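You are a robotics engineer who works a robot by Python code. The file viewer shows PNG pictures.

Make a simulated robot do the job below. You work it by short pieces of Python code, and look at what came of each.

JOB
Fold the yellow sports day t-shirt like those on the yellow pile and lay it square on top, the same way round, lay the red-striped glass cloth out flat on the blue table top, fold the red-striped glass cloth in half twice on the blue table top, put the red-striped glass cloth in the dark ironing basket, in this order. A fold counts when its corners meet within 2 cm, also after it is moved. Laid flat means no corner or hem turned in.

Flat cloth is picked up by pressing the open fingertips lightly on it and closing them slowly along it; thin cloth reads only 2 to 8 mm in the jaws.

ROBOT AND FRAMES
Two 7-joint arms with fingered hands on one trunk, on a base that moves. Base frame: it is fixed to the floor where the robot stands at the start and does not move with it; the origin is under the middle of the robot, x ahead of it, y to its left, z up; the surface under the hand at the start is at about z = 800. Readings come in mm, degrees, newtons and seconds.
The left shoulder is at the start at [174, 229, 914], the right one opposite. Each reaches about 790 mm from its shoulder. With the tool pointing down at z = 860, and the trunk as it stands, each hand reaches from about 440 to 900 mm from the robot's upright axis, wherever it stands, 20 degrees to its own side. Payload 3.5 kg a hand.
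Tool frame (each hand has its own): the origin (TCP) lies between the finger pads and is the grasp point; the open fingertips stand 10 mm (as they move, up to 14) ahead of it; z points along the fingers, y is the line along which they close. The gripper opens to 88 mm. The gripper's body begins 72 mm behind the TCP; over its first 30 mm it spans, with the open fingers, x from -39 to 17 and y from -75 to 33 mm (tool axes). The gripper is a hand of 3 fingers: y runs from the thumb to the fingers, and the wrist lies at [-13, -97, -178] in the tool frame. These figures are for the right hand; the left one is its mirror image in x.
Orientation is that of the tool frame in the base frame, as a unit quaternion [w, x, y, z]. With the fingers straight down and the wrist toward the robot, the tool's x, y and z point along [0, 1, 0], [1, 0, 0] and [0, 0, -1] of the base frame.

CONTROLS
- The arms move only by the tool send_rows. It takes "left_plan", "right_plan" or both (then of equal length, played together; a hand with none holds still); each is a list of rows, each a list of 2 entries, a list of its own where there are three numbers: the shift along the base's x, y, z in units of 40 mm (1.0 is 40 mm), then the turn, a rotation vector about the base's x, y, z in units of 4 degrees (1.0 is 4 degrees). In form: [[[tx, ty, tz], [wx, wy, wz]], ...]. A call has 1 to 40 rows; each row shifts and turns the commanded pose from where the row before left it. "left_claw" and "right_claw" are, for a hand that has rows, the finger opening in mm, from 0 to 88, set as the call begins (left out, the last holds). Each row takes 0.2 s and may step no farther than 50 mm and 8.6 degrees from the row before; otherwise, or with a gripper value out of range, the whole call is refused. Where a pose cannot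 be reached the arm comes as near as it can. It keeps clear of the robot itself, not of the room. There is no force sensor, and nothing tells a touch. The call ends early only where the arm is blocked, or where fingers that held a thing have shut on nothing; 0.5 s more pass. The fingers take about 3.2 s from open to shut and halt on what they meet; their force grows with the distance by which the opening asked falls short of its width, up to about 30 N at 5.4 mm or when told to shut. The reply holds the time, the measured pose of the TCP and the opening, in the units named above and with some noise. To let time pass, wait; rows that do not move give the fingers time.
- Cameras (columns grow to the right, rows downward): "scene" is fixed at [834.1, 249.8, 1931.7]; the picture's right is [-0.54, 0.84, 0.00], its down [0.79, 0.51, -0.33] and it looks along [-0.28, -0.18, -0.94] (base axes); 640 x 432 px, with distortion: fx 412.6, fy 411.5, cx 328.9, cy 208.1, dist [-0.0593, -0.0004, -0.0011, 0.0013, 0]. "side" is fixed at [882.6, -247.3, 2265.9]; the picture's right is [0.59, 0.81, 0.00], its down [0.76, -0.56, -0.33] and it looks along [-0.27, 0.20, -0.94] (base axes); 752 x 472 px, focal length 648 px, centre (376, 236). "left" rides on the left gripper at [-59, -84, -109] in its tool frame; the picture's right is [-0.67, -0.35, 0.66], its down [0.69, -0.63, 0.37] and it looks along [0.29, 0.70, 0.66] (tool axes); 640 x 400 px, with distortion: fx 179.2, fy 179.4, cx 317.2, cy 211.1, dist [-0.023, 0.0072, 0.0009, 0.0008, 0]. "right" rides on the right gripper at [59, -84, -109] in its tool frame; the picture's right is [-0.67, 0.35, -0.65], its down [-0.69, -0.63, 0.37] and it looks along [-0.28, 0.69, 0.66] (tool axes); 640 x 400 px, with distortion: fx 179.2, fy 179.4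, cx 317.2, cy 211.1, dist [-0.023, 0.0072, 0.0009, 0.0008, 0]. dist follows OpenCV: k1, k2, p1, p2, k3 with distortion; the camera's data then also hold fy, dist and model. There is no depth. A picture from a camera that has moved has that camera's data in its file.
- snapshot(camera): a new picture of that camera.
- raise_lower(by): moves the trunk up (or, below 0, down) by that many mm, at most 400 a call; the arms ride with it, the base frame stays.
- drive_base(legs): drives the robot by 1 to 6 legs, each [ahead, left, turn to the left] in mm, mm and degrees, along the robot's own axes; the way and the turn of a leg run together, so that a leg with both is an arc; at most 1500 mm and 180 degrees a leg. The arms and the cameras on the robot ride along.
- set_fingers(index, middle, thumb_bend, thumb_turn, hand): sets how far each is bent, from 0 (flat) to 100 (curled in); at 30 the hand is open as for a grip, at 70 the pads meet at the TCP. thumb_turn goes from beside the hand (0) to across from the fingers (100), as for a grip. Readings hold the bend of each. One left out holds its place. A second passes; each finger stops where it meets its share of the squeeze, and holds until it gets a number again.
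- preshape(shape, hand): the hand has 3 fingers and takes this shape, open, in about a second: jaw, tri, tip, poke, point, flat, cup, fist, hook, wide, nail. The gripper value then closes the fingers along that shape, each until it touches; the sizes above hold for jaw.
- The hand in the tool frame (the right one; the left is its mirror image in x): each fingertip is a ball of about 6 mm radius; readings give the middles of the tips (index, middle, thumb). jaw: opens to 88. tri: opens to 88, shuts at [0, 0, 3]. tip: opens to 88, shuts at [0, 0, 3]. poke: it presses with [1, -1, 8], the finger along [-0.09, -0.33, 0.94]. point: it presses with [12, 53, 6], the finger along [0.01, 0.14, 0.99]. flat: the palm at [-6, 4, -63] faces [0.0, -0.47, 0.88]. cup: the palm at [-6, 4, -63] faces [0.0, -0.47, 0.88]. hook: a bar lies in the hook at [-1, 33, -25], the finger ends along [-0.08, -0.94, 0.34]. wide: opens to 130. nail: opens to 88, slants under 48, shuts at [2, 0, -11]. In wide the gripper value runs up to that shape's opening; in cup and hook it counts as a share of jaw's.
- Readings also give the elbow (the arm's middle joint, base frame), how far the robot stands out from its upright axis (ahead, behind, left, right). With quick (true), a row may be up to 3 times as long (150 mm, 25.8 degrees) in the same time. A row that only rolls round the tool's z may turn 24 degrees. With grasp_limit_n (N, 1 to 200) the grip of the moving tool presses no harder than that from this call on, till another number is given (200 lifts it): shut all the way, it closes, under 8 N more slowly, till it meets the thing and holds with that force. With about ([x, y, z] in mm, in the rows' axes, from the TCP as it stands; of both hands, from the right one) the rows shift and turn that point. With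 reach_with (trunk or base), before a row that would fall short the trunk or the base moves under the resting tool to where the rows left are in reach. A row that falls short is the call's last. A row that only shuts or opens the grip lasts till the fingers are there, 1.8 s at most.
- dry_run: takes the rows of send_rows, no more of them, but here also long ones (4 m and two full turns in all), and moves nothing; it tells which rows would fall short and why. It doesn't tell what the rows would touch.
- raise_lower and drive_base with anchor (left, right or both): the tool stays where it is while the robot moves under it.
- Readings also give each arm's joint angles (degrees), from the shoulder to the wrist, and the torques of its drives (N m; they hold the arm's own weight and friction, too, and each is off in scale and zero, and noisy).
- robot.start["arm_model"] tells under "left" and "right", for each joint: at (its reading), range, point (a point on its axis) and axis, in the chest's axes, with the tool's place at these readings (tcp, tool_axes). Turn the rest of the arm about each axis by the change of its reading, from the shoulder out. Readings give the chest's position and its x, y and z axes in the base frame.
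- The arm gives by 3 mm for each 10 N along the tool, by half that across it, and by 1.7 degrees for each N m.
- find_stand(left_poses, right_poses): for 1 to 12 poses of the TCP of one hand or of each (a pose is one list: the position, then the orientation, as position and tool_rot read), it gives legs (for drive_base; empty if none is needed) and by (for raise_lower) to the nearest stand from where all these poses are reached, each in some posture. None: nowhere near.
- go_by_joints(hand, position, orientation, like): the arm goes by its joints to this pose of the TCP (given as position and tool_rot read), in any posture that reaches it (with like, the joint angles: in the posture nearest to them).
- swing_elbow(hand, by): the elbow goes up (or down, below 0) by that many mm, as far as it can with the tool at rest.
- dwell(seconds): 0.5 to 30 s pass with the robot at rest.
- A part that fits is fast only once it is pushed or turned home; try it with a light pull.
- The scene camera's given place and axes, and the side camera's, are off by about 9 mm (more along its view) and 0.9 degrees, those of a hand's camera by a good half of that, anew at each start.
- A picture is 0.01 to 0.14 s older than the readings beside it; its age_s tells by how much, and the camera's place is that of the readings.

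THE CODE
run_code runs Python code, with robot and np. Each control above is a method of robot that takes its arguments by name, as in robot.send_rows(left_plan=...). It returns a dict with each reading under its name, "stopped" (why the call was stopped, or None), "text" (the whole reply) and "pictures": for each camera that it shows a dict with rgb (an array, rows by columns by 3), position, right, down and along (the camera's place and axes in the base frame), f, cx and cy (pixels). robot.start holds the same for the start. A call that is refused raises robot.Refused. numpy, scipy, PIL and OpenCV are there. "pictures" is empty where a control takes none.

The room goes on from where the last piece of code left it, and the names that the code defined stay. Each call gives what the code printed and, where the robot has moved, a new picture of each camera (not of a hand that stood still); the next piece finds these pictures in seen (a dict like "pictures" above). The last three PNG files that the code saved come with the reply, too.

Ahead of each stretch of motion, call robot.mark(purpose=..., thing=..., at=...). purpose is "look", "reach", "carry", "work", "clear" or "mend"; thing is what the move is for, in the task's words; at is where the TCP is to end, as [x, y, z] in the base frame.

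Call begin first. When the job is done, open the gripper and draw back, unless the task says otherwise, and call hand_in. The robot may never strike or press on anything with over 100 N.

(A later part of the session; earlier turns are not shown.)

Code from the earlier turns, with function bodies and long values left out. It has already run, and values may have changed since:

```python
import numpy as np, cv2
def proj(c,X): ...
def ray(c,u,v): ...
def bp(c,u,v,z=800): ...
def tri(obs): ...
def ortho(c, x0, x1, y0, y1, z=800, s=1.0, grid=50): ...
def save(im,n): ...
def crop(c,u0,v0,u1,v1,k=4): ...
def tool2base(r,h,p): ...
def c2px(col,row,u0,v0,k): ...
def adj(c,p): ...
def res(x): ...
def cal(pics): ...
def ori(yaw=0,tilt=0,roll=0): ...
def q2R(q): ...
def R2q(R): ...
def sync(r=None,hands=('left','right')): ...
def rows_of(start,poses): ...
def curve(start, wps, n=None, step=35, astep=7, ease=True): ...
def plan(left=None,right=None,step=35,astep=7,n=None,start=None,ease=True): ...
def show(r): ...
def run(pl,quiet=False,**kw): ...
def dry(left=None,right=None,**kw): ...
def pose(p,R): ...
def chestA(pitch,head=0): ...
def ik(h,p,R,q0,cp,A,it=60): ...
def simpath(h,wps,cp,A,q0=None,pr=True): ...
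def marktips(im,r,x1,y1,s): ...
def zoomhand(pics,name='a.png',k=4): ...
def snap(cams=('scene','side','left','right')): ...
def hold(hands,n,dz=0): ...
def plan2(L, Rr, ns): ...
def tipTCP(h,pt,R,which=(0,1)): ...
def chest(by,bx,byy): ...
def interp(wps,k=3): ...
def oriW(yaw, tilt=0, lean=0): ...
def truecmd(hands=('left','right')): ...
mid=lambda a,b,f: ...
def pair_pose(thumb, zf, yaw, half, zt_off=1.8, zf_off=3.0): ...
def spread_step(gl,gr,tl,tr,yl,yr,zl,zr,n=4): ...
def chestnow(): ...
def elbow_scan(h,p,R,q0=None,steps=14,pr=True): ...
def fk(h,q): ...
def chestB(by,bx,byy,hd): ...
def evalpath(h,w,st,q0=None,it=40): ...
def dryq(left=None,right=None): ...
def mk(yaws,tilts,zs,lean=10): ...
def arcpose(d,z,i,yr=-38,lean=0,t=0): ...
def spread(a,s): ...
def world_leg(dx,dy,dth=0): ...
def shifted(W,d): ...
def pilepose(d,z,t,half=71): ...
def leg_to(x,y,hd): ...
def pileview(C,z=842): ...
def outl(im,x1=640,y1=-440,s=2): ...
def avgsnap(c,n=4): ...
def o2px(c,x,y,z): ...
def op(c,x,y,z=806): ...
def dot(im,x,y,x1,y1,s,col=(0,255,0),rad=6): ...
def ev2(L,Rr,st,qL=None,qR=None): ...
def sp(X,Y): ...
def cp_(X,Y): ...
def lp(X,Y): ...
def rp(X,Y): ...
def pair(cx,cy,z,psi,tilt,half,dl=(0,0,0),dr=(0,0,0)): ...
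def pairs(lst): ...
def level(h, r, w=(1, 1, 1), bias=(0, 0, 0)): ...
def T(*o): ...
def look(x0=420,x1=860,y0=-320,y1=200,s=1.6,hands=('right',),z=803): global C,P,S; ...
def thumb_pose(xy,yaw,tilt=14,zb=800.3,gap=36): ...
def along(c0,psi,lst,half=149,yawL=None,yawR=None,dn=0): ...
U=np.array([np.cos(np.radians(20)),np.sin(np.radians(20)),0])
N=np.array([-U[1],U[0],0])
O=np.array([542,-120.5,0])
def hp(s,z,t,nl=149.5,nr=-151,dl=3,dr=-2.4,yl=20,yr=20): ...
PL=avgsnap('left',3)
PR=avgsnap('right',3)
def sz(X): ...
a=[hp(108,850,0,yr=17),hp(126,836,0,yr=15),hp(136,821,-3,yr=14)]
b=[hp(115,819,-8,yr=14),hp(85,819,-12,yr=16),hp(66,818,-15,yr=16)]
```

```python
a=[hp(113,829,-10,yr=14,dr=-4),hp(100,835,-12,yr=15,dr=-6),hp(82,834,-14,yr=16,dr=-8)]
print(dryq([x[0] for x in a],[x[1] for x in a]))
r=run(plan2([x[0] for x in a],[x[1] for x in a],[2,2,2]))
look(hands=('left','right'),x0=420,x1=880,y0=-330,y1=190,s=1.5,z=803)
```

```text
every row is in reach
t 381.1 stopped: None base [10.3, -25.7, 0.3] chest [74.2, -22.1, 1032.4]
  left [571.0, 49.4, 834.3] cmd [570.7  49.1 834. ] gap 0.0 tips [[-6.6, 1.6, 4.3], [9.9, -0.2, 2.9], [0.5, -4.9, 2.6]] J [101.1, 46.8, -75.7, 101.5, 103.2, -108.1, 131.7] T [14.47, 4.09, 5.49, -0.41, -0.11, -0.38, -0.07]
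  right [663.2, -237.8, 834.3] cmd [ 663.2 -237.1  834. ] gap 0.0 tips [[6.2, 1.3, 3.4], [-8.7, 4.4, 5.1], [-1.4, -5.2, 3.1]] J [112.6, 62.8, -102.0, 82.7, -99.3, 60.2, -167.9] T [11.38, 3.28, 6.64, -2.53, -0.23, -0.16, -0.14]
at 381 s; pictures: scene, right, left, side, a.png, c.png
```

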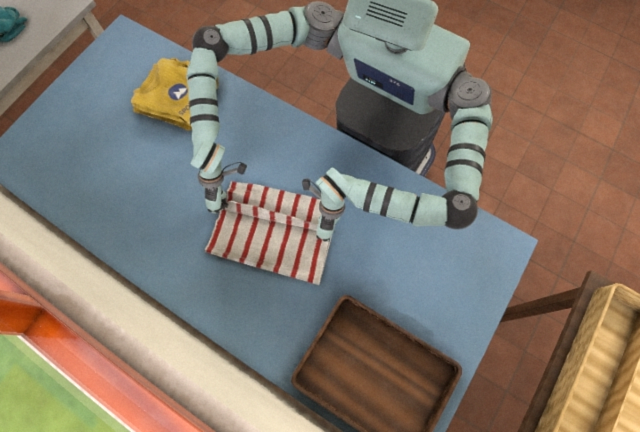

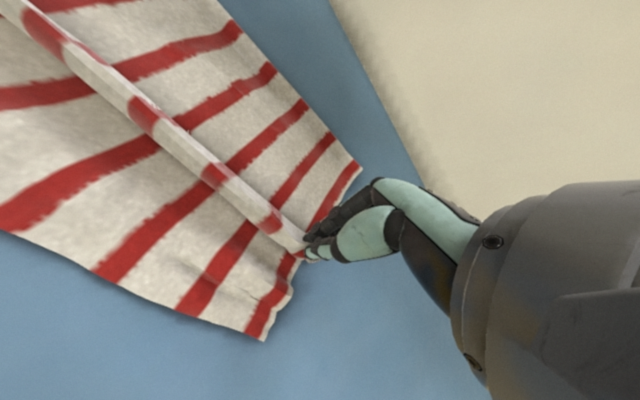

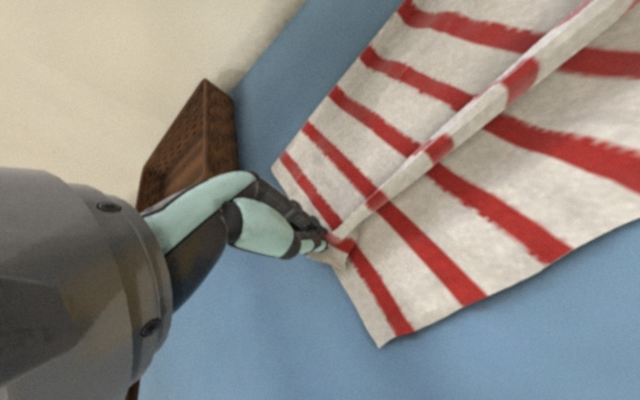

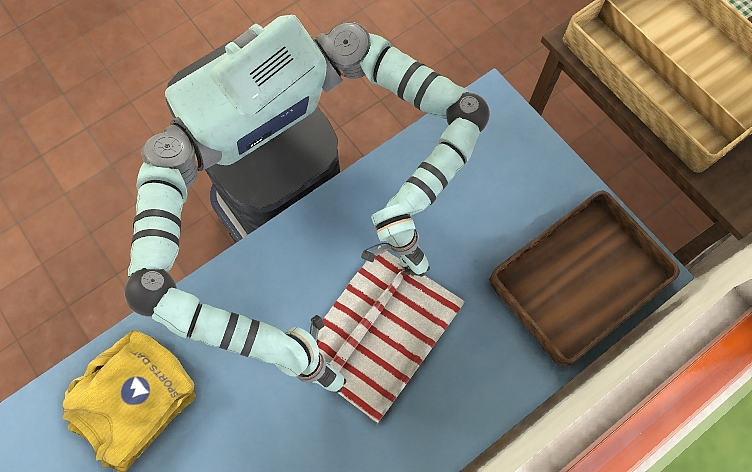

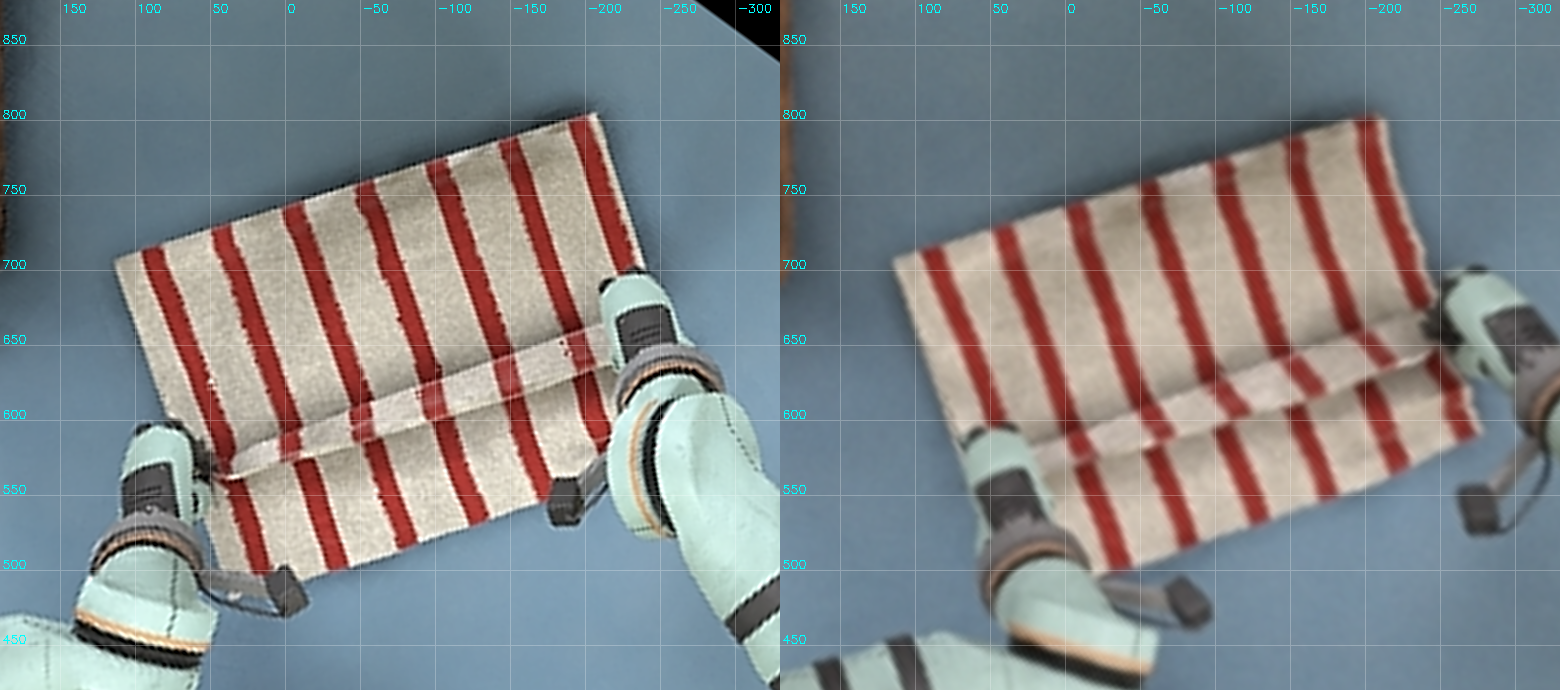

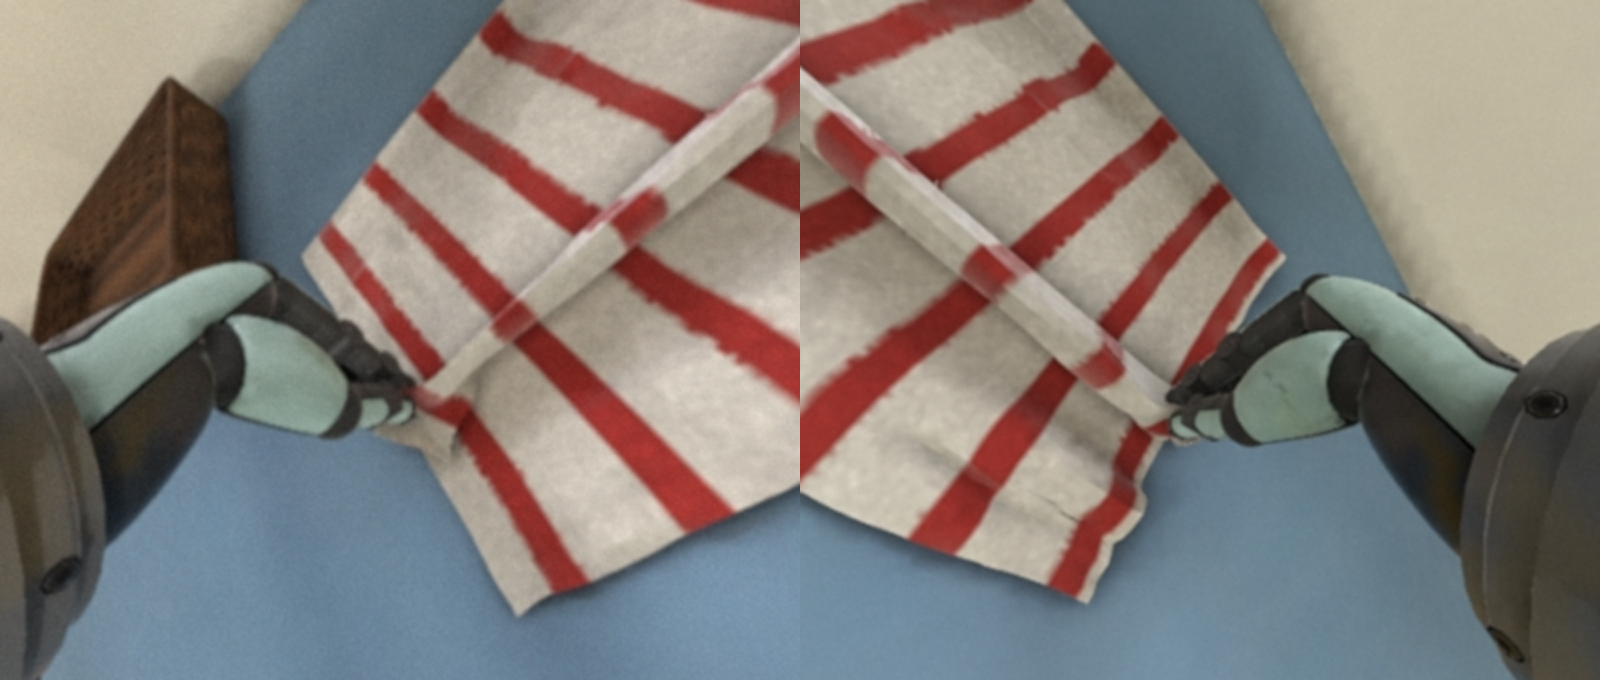

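```python
a=[hp(84,866,-12,yr=15,dr=-8,nl=145,nr=-146,yl=14),hp(80,900,-10,yr=17,dr=-8,nl=122,nr=-123,yl=2)]
print(dryq([x[0] for x in a],[x[1] for x in a]))
robot.mark(purpose='mend',thing='red-striped glass cloth',at=a[-1][1][0].round().tolist())
r=run(plan2([x[0] for x in a],[x[1] for x in a],[2,3]))
look(hands=None,x0=420,x1=880,y0=-330,y1=190,s=1.5,z=803)
```

```text
every row is in reach
t 382.6 stopped: None base [10.3, -25.7, 0.3] chest [74.3, -22.3, 1032.4]
  left [578.9, 22.5, 900.0] cmd [578.3  22.5 900. ] gap 0.0 tips [[-6.6, 1.6, 4.3], [9.9, -0.2, 2.9], [0.1, -3.8, 3.8]] J [105.3, 46.1, -69.6, 100.3, 104.3, -107.7, 113.3] T [14.37, 3.96, 6.05, -0.42, -0.21, -0.11, -0.02]
  right [651.9, -211.8, 900.5] cmd [ 651.7 -211.5  900. ] gap 0.0 tips [[6.2, 1.3, 3.4], [-8.7, 4.4, 5.1], [-1.4, -5.2, 3.1]] J [119.9, 65.5, -100.4, 89.1, -101.2, 64.5, -165.0] T [11.1, 2.33, 7.55, -2.05, -0.01, -0.3, -0.03]
at 383 s; pictures: scene, right, left, side, a.png
```

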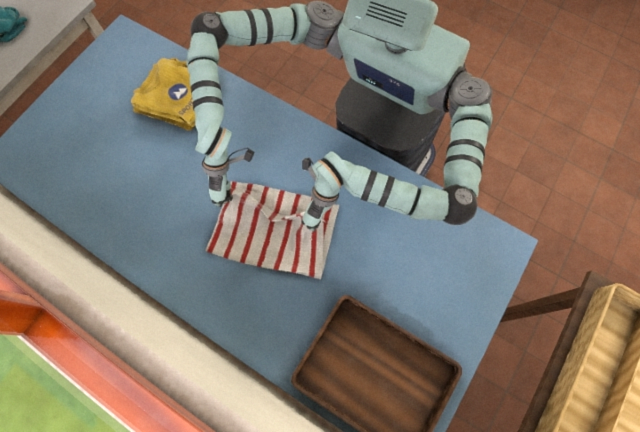

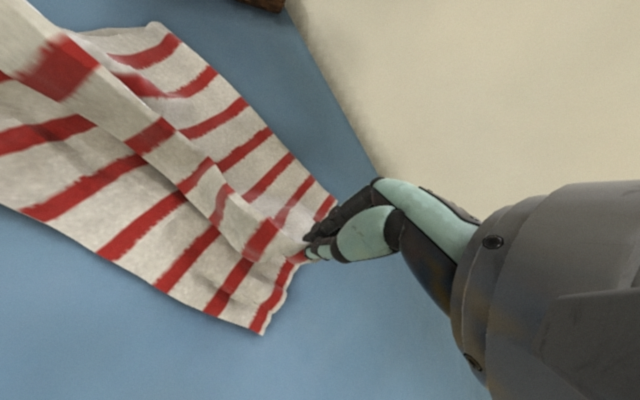

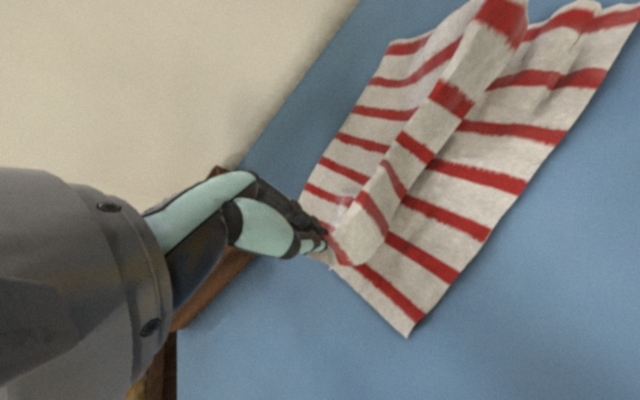

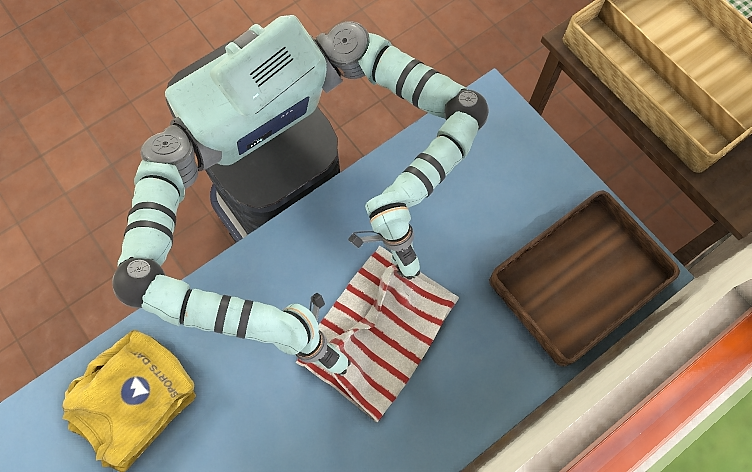

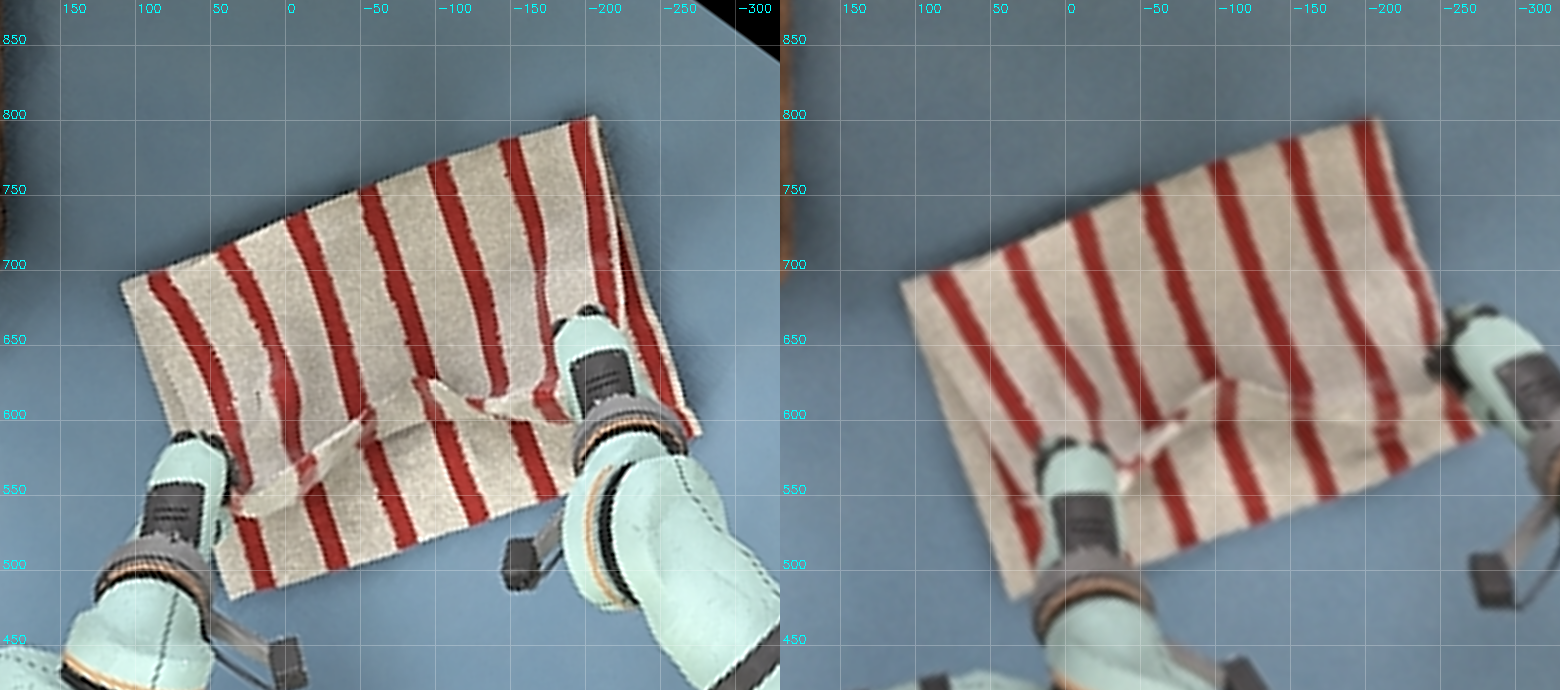

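```python
pre=[hp(150,960,10,yr=14,nl=145,nr=-146,dr=-5),hp(282,1000,30,yr=12,dr=-5),hp(255,980,28,yr=12,dr=-5),hp(195,960,15,yr=12,dr=-5),hp(125,915,-5,yr=8,dr=-5)]
for t,yr in ((-30,5),(-30,0),(-40,0),(-40,-8),(-50,-10),(-50,-20)):
    a=pre+[hp(70,866,t,yr=yr,dr=-5),hp(45,845,t,yr=yr,dr=-5),hp(55,818,t,yr=yr,dr=-5)]
    print(t,yr,dryq([x[0] for x in a],[x[1] for x in a])[:330])
```

```text
-30 5 right hand would fall short: row 6 (row 6: joint 7 at its end (1 is at the shoulder); short by 25.0 mm and 9.0 degrees; another posture of the arm rea
-30 0 right hand would fall short: row 6 (row 6: joint 7 at its end (1 is at the shoulder); short by 5.0 mm and 2.0 degrees; another posture of the arm reac
-40 0 right hand would fall short: row 6, 7, 8 (row 6: joint 7 at its end (1 is at the shoulder); short by 42.0 mm and 20.0 degrees; another posture of the 
-40 -8 right hand would fall short: row 6, 7, 8 (row 6: joint 7 at its end (1 is at the shoulder); short by 28.0 mm and 15.0 degrees; another posture of the 
-50 -10 right hand would fall short: row 6, 7, 8 (row 6: joint 7 at its end (1 is at the shoulder); short by 46.0 mm and 30.0 degrees; another posture of the 
-50 -20 right hand would fall short: row 6, 7, 8 (row 6: joint 7 at its end (1 is at the shoulder); short by 32.0 mm and 23.0 degrees; another posture of the
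at 383 s; pictures: scene, side
```

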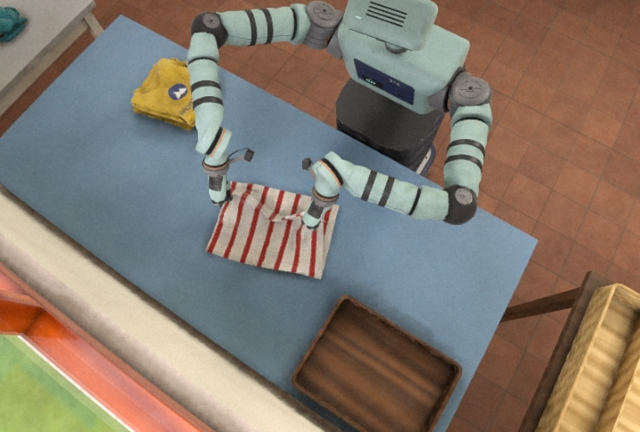

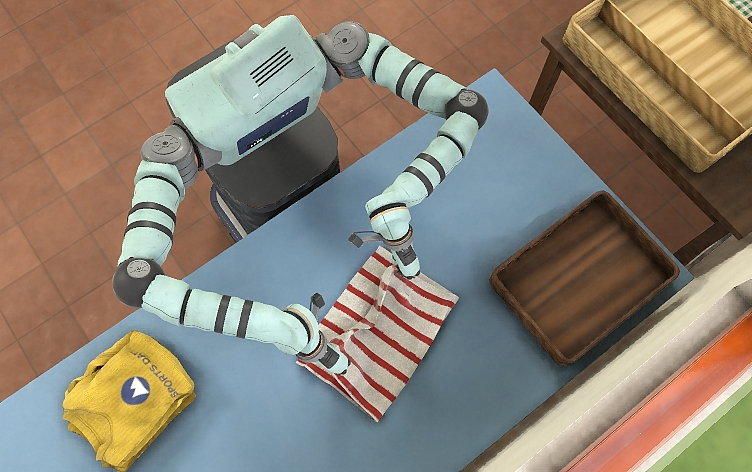

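```python
a=[hp(76,895,-16,yr=12,dr=-6,nl=140,nr=-141,yl=12),hp(70,880,-22,yr=7,dr=-6,nl=154,nr=-155,yl=16)]
print(dryq([x[0] for x in a],[x[1] for x in a]))
r=run(plan2([x[0] for x in a],[x[1] for x in a],[2,3]))
look(hands=None,x0=420,x1=880,y0=-330,y1=190,s=1.5,z=803)
PL=avgsnap('left',3); PR=avgsnap('right',3)
save(np.hstack([crop(PL,320,0,640,320,2.5) if False else crop(PL,360,0,640,280,3),crop(PR,0,0,280,280,3)]),'b.png')
```

```text
every row is in reach
t 384.2 stopped: None base [10.3, -25.7, 0.3] chest [74.7, -22.0, 1032.4]
  left [558.8, 48.4, 879.8] cmd [557.9  49.2 880. ] gap 0.0 tips [[-5.7, 3.2, 4.3], [9.9, -0.2, 2.9], [0.1, -3.8, 3.8]] J [105.9, 49.1, -73.6, 98.4, 117.3, -109.5, 123.7] T [13.31, 5.13, 4.92, -0.64, -0.15, -0.91, -0.2]
  right [655.0, -242.4, 880.5] cmd [ 655.2 -244.3  880. ] gap 0.0 tips [[6.2, 1.3, 3.4], [-8.7, 4.4, 5.1], [-1.4, -5.2, 3.1]] J [118.8, 60.5, -103.6, 76.4, -95.7, 76.3, -170.7] T [11.98, 4.32, 4.62, -3.38, -1.06, -0.27, -0.21]
at 384 s; pictures: scene, right, left, side, a.png, b.png
```

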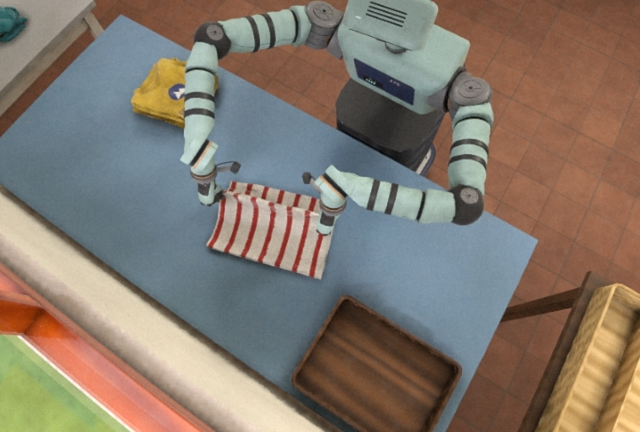

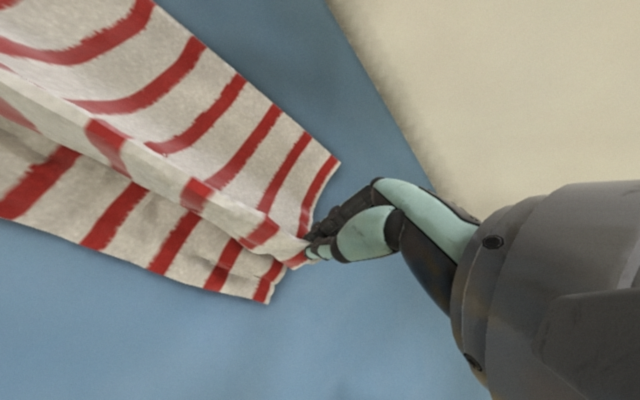

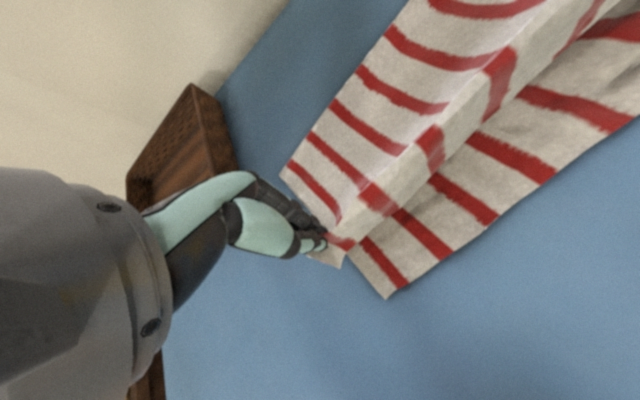

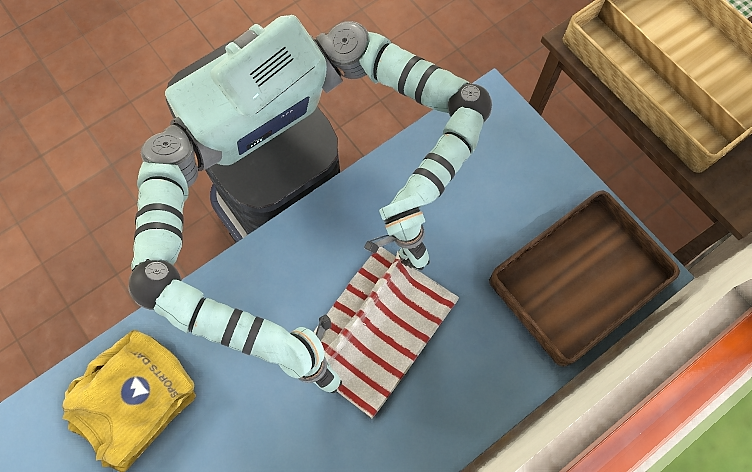

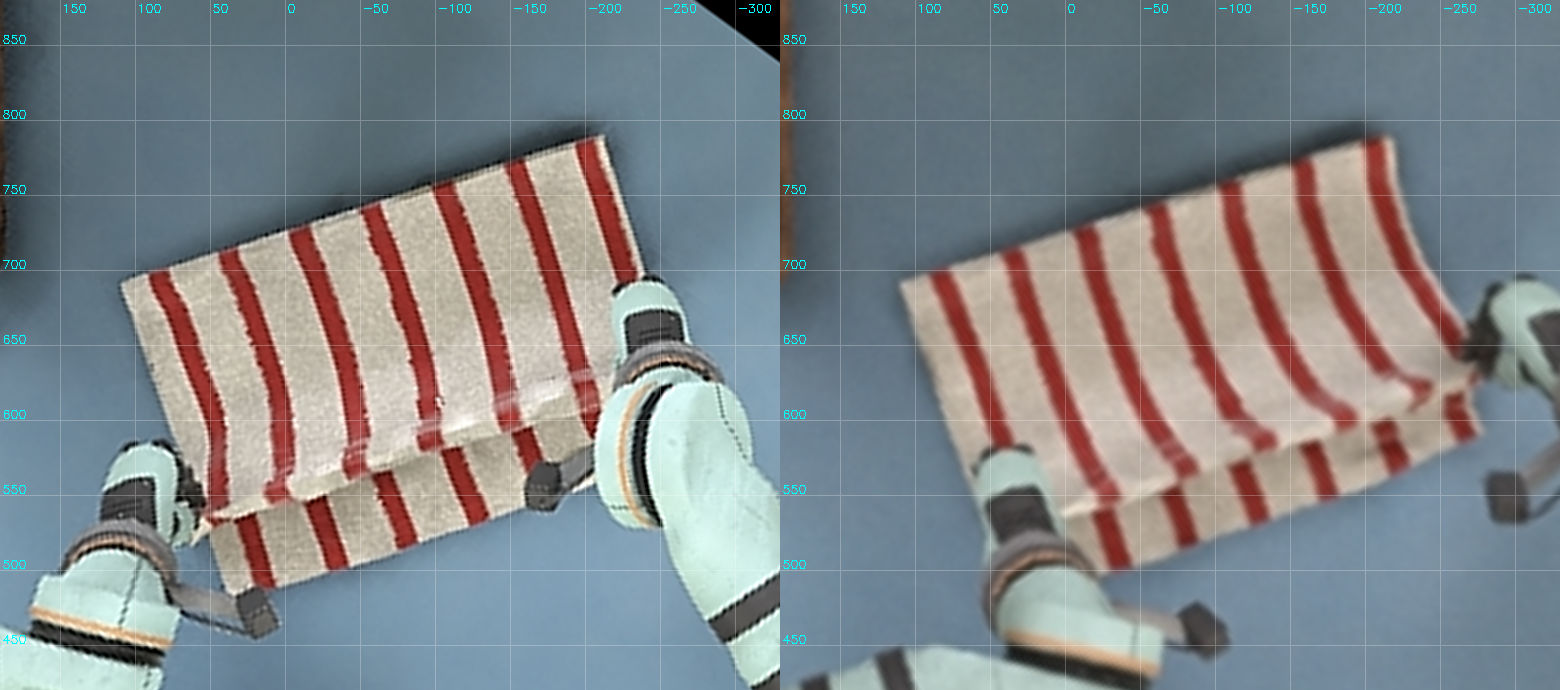

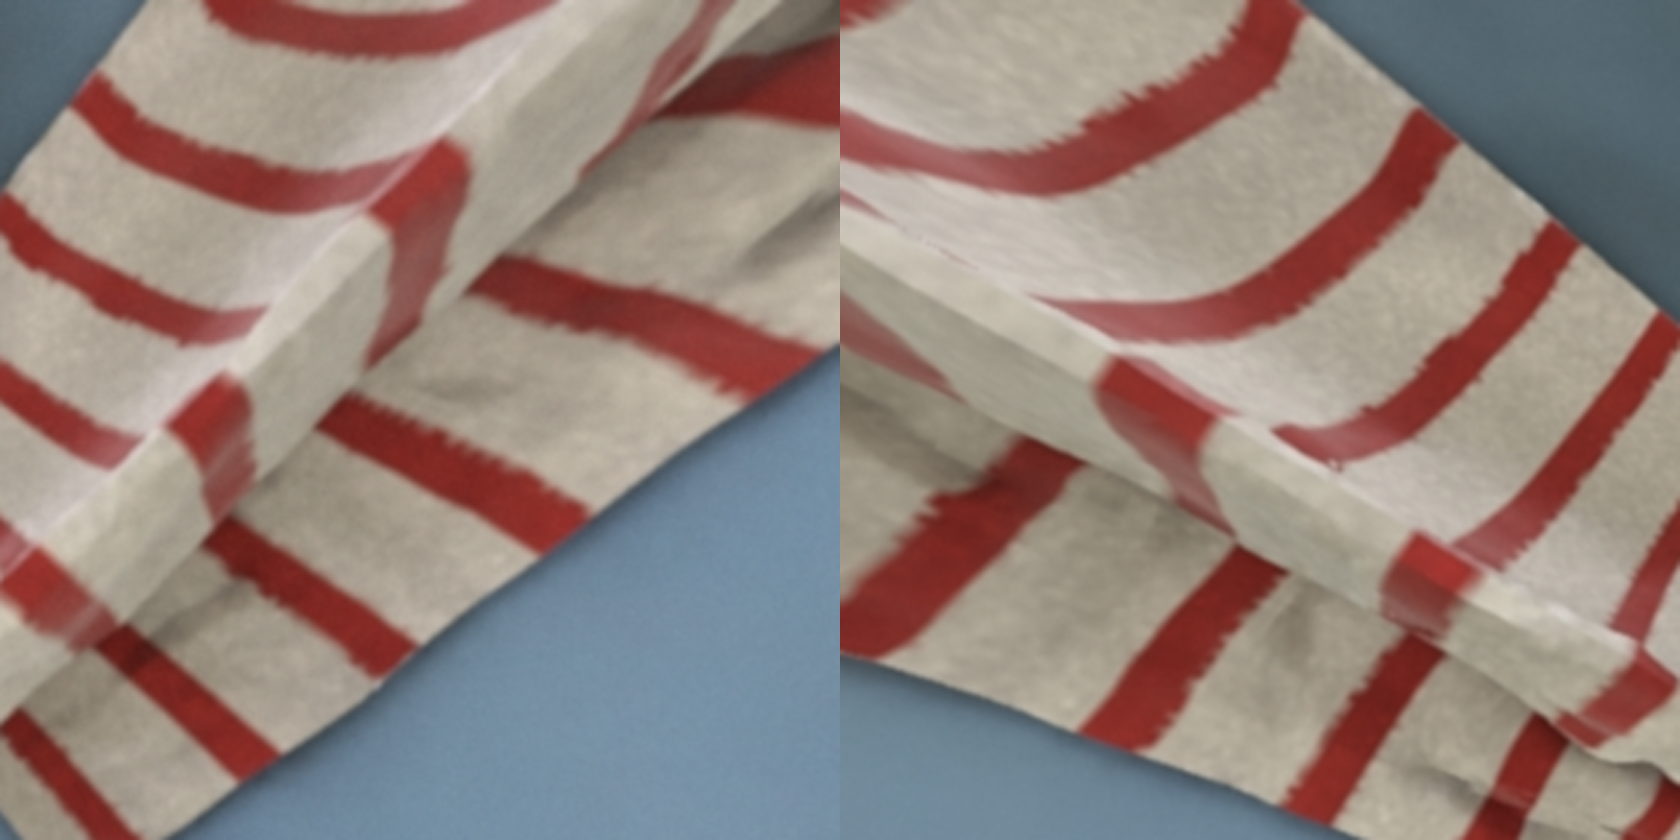

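```python
c1=(508,-100)
L1,R1=pairs([(612,-96,930,19,-5,149),(580,-98,1060,15,14,149),(530,-100,1190,10,24,149),(503,-101,1268,8,26,149)])
R1[0]=(R1[0][0],ori(10,-5)); R1[1]=(R1[1][0],ori(12,14))
L2,R2=along(c1,8,[(48,1230,28),(108,1172,30),(190,1092,30),(270,1010,30),(345,935,30),(392,880,30),(400,835,30)])
L3,R3=along(c1,8,[(390,880,25),(250,835,0),(250,808.5,0)],half=148.5)
L4,R4=pairs([(750,-66,900,8,10,149),(640,-80,1065,16,20,149),(540,-120,1065,22,20,149),(640,-80,950,22,20,149),(765,-30,820,22,25,149)])
print(dryq(L1+L2+L3+L4,R1+R2+R3+R4))
```

```text
left hand would fall short: row 11 (row 11: the arm is stretched; short by 23.0 mm and 0.0 degrees; another posture of the arm reaches the last pose;  | right hand would fall short: row 10, 11, 12, 13 (row 10: joint 7 at its end (1 is at the shoulder); short by 38.0 mm and 0.0 degrees; another posture
at 384 s; pictures: scene, side
```

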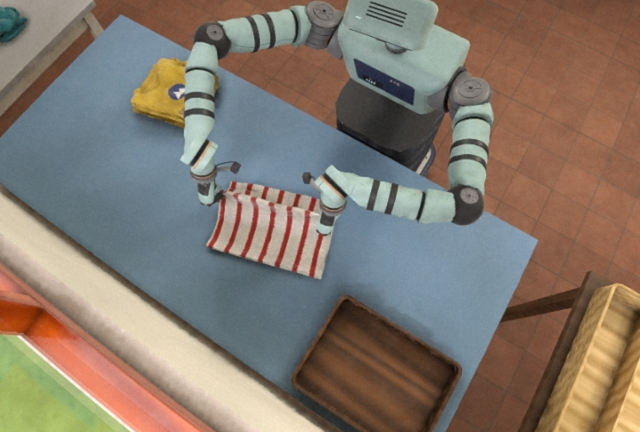

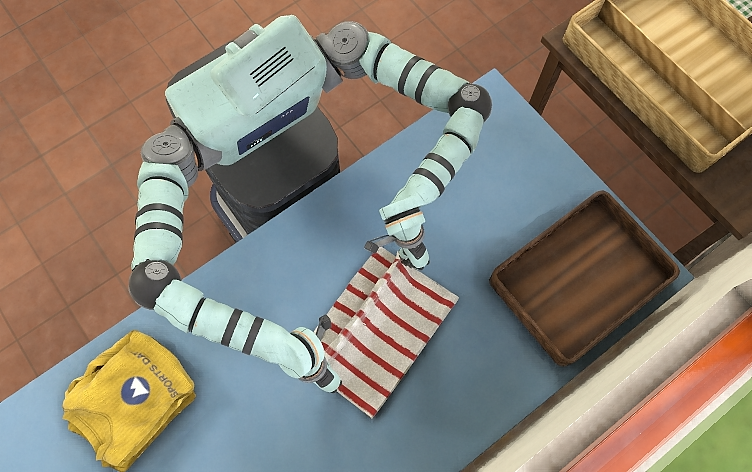

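```python
for c1,ps in (((495,-95),6),((480,-90),4),((470,-80),0)):
    L1,R1=pairs([(612,-96,930,19,-5,149),(570,-95,1060,14,14,149),(520,c1[1],1190,ps+2,22,149),(c1[0]-5,c1[1],1268,ps,24,149)])
    R1[0]=(R1[0][0],ori(10,-5)); R1[1]=(R1[1][0],ori(11,14))
    L2,R2=along(c1,ps,[(48,1230,26),(108,1172,30),(190,1092,30),(270,1010,32),(345,935,34),(372,880,35),(372,850,35)])
    L3,R3=along(c1,ps,[(360,885,30),(250,835,0),(250,808.5,0)],half=148.5)
    L4,R4=pairs([(730,-66,900,8,10,149),(640,-80,1065,16,20,149),(540,-120,1065,22,20,149),(640,-80,950,22,20,149),(755,-34,820,22,25,149)])
    print(c1,dryq(L1+L2+L3+L4,R1+R2+R3+R4))
```

```text
(495, -95) every row is in reach
(480, -90) right hand would fall short: row 11 (row 11: joint 5 at its end (1 is at the shoulder); short by 12.0 mm and 0.0 degrees; another posture of the arm r
(470, -80) right hand would fall short: row 10, 11 (row 10: joint 5 at its end (1 is at the shoulder); short by 28.0 mm and 1.0 degrees; another posture of the a
at 384 s; pictures: scene, side
```

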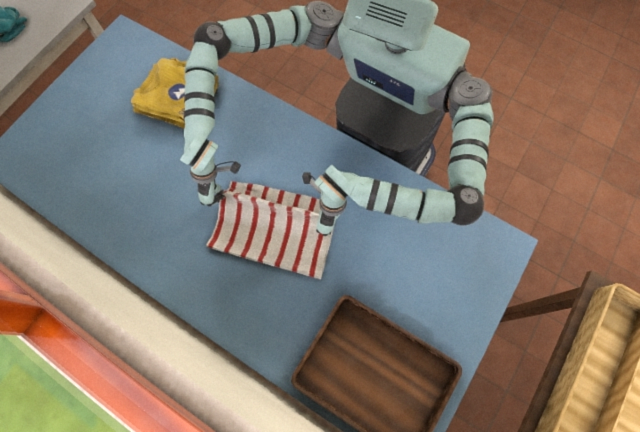

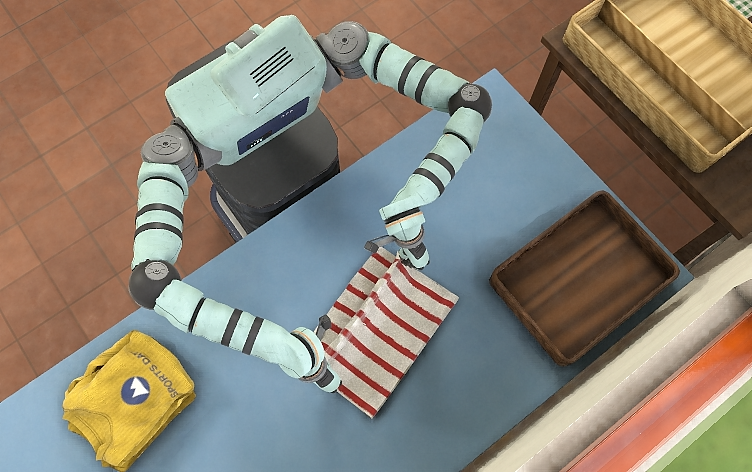

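```python
c1=(495,-95); ps=6
L1,R1=pairs([(612,-96,930,19,-5,149),(570,-95,1060,14,14,149),(520,c1[1],1190,ps+2,22,149),(c1[0]-5,c1[1],1268,ps,24,149)])
R1[0]=(R1[0][0],ori(10,-5)); R1[1]=(R1[1][0],ori(11,14))
robot.mark(purpose='mend',thing='red-striped glass cloth',at=R1[-1][0].round().tolist())
r=run(plan2(L1,R1,[3,4,4,4]))
```

```text
t 387.7 stopped: None base [10.3, -25.7, 0.3] chest [72.8, -22.3, 1032.0]
  left [474.7, 52.7, 1268.0] cmd [ 474.4   53.2 1268. ] gap 0.0 tips [[-5.9, 1.3, 3.4], [9.9, 0.6, 1.6], [0.2, -5.1, 3.0]] J [152.4, 58.0, -67.2, 101.3, 130.8, -134.6, 126.6] T [8.7, 1.17, 3.42, -3.2, -0.63, -0.46, 0.01]
  right [506.1, -243.8, 1268.2] cmd [ 505.6 -243.2 1268. ] gap 0.0 tips [[5.3, 0.3, 2.7], [-8.7, 4.4, 5.1], [-2.2, -6.4, 3.0]] J [154.4, 87.4, -78.9, 105.0, -119.8, 100.2, -162.9] T [5.82, -2.6, 4.12, -3.31, -0.55, -0.47, 0.05]
at 388 s; pictures: scene, right, left, side
```

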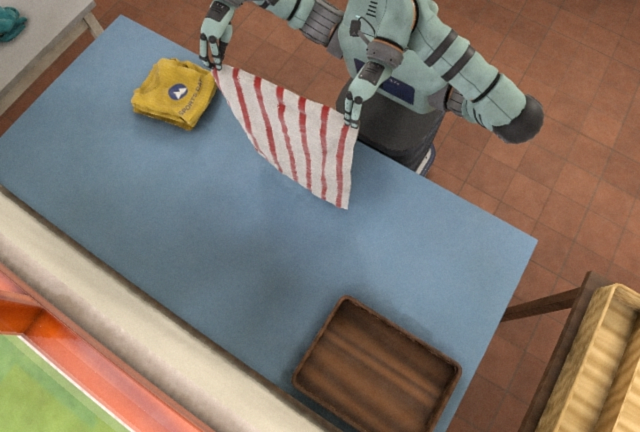

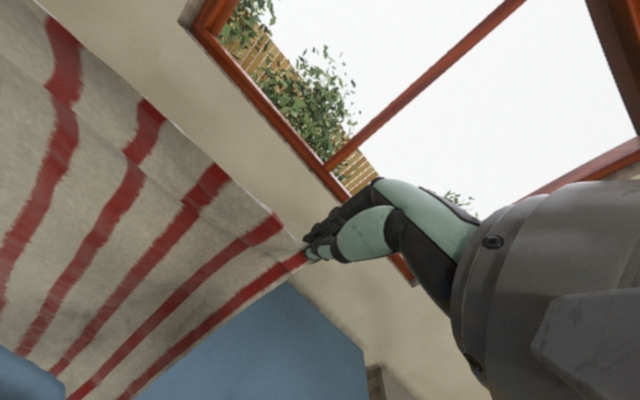

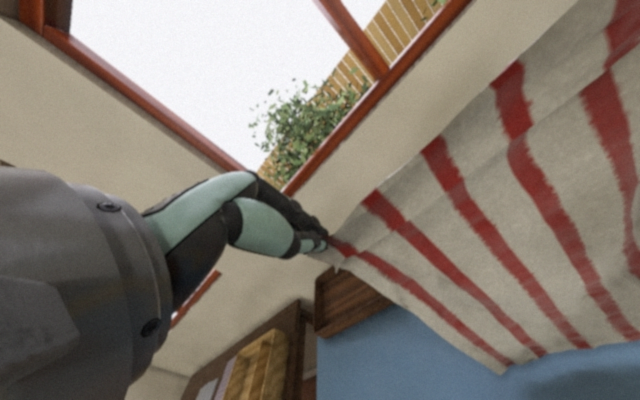

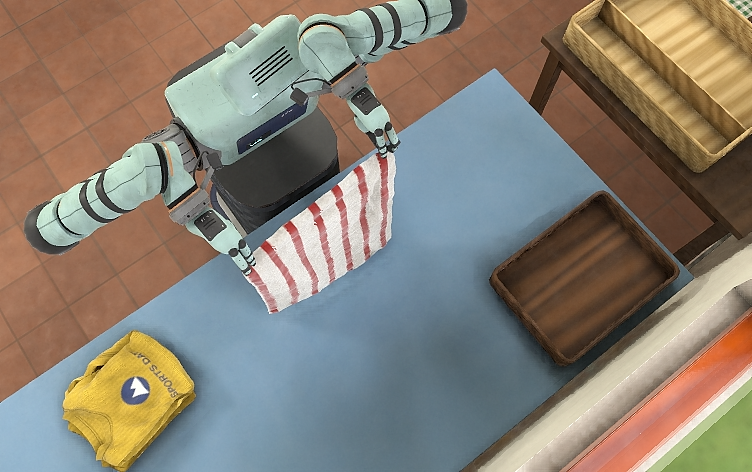

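```python
S=avgsnap('side',1); C=avgsnap('scene',1); PL=avgsnap('left',1); PR=avgsnap('right',1)
S2=avgsnap('side',1)
print(np.abs(S['rgb'][150:380,240:400].astype(float)-S2['rgb'][150:380,240:400]).mean())
save(np.hstack([crop(S,230,130,410,360,4),crop(C,190,40,390,270,4)]),'a.png')
save(np.hstack([crop(PL,280,0,640,400,2),crop(PR,0,0,360,400,2)]),'b.png')
```

```text
4.454076086956522
at 391 s; pictures: a.png, b.png
```

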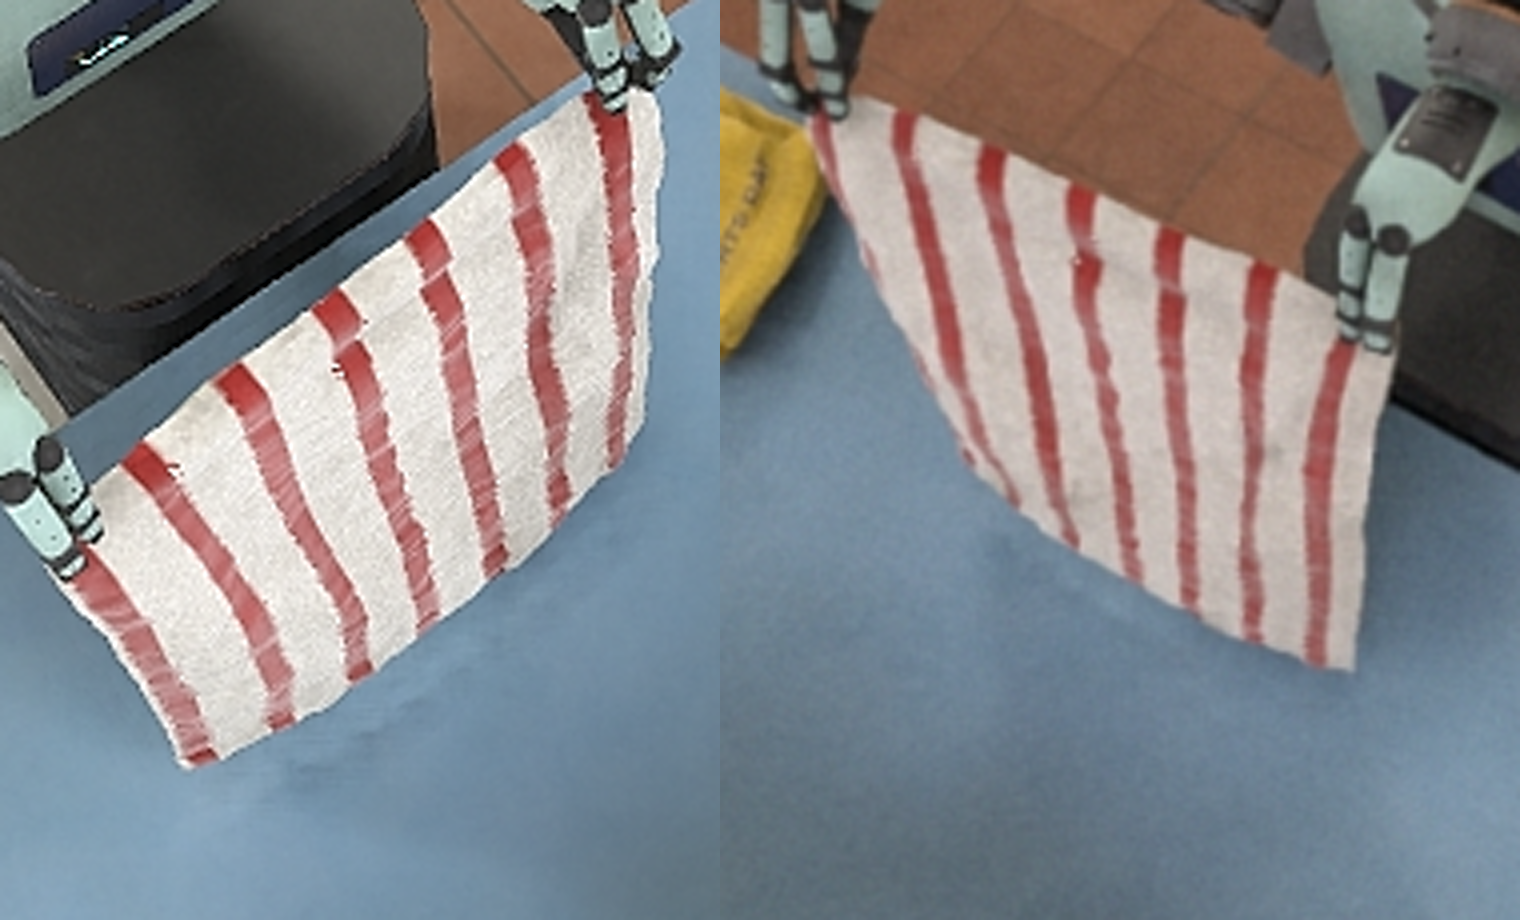

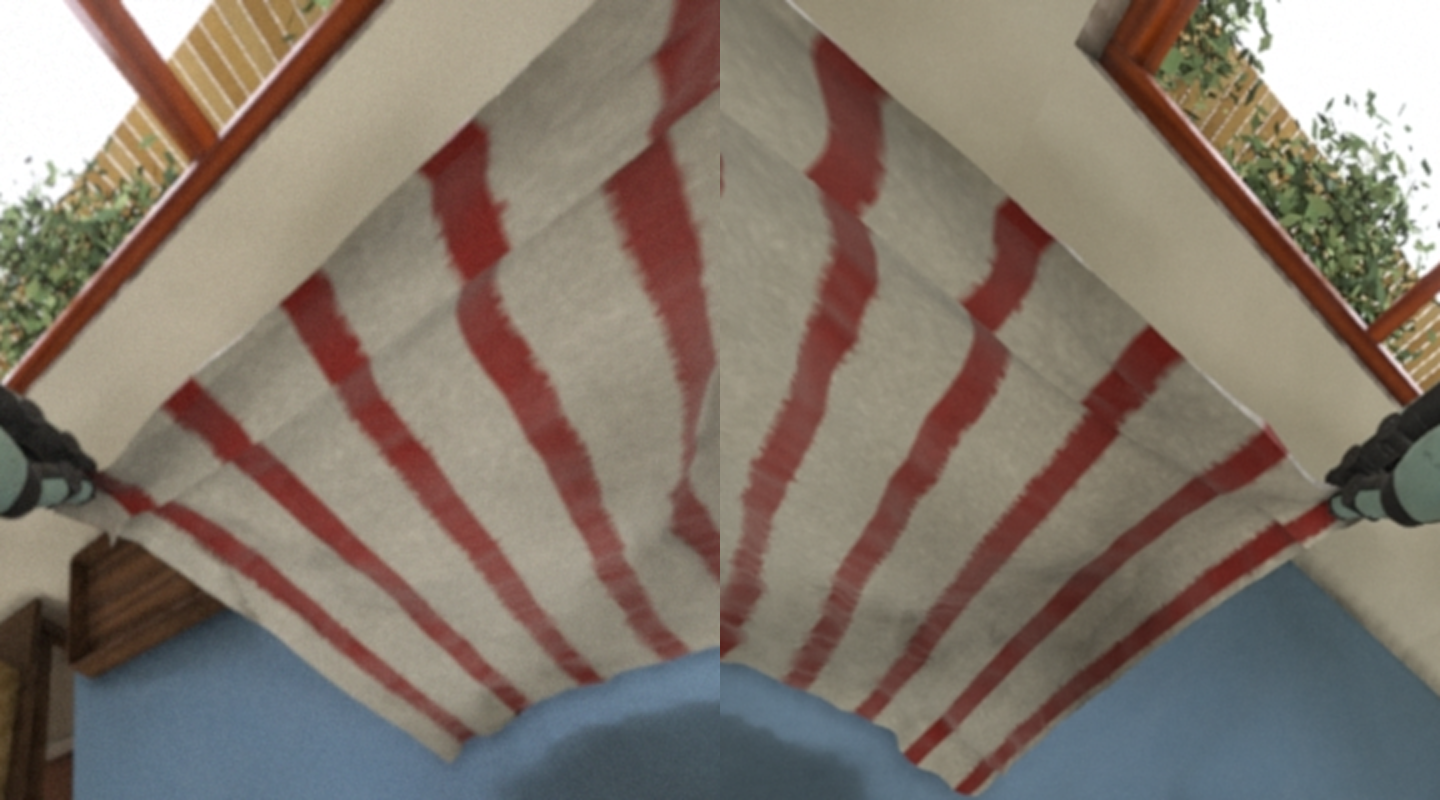

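```python
def T2(a,b): return tri([(PL,280+a[0]/2,a[1]/2),(PR,(b[0]-720)/2,b[1]/2)])
for nm,a,b in (('ridge4',(450,148),(1030,218)),('edge4',(488,266),(980,316)),('ridge5',(303,288),(855,65)),('edge5',(350,378),(835,195)),('free4',(665,660),(795,688)),('free5',(590,683),(725,655))):
    X,e=T2(a,b); print(nm,X.round(0),np.round(e,1))
print('FL',tri([(S,230+643/4,130+430/4),(C,190+(1355-720)/4,40+672/4),(PL,280+452/2,764/2)]))
print('FR',tri([(S,230+185/4,130+770/4),(PR,(975-720)/2,795/2)]))
print('mid',tri([(S,230+425/4,130+628/4),(C,190+(1137-720)/4,40+582/4)]))
print('ridge',tri([(S,230+325/4,130+298/4),(C,190+(1083-720)/4,40+187/4)]))
```

```text
ridge4 [ 486. -102. 1265.] [0.7 0.7]
edge4 [ 489. -101. 1220.] [0.3 0.3]
ridge5 [ 481.  -53. 1264.] [0.6 0.6]
edge5 [ 487.  -49. 1218.] [1.1 1.1]
free4 [ 509. -104.  797.] [0.8 0.8]
free5 [506. -57. 802.] [0.2 0.2]
FL (array([479.3156402 ,  67.52393629, 810.23411036]), [4.156191977435725, 3.4319893442654847, 1.6358413719013394])
FR (array([ 498.83194604, -262.11750862,  831.64216861]), [0.3943948554103556, 0.3943948554103815])
mid (array([ 504.82696778, -104.99978195,  812.14977074]), [1.4239478033374848, 1.4239478033375006])
ridge (array([ 481.78068759, -102.67636275, 1267.87804422]), [0.7785576870716638, 0.7785576870717968])
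at 391 s; pictures: none, as the robot has not moved
```

```python
L2,R2=along(c1,ps,[(45,1236,26),(108,1176,30),(192,1094,30),(274,1012,32),(345,938,34),(372,885,35),(372,852,35)])
print(dryq(L2,R2))
robot.mark(purpose='mend',thing='red-striped glass cloth',at=R2[-1][0].round().tolist())
r=run(plan2(L2,R2,[3,3,3,3,3,2,2]))
look(hands=None,x0=440,x1=940,y0=-320,y1=200,s=1.5,z=801.5)
```

```text
every row is in reach
t 396.5 stopped: None base [10.3, -25.7, 0.3] chest [75.2, -22.0, 1032.3]
  left [850.7, 92.0, 851.5] cmd [849.4  92.1 852. ] gap 0.0 tips [[-5.9, 1.3, 3.4], [10.0, -0.7, 1.5], [0.2, -5.1, 3.0]] J [94.7, 30.8, -75.4, 51.5, 26.8, -53.2, 98.9] T [17.69, 5.76, 4.41, 0.0, -0.39, -0.3, 0.0]
  right [881.1, -204.2, 852.5] cmd [ 880.5 -204.3  852. ] gap 0.0 tips [[5.3, 0.3, 2.7], [-8.7, 4.4, 5.1], [-2.2, -5.3, 2.5]] J [93.8, 37.0, -76.8, 40.6, -157.2, 21.4, -118.6] T [13.77, 5.04, 4.84, -0.54, -0.09, -0.07, -0.05]
at 397 s; pictures: scene, right, left, side, a.png
```

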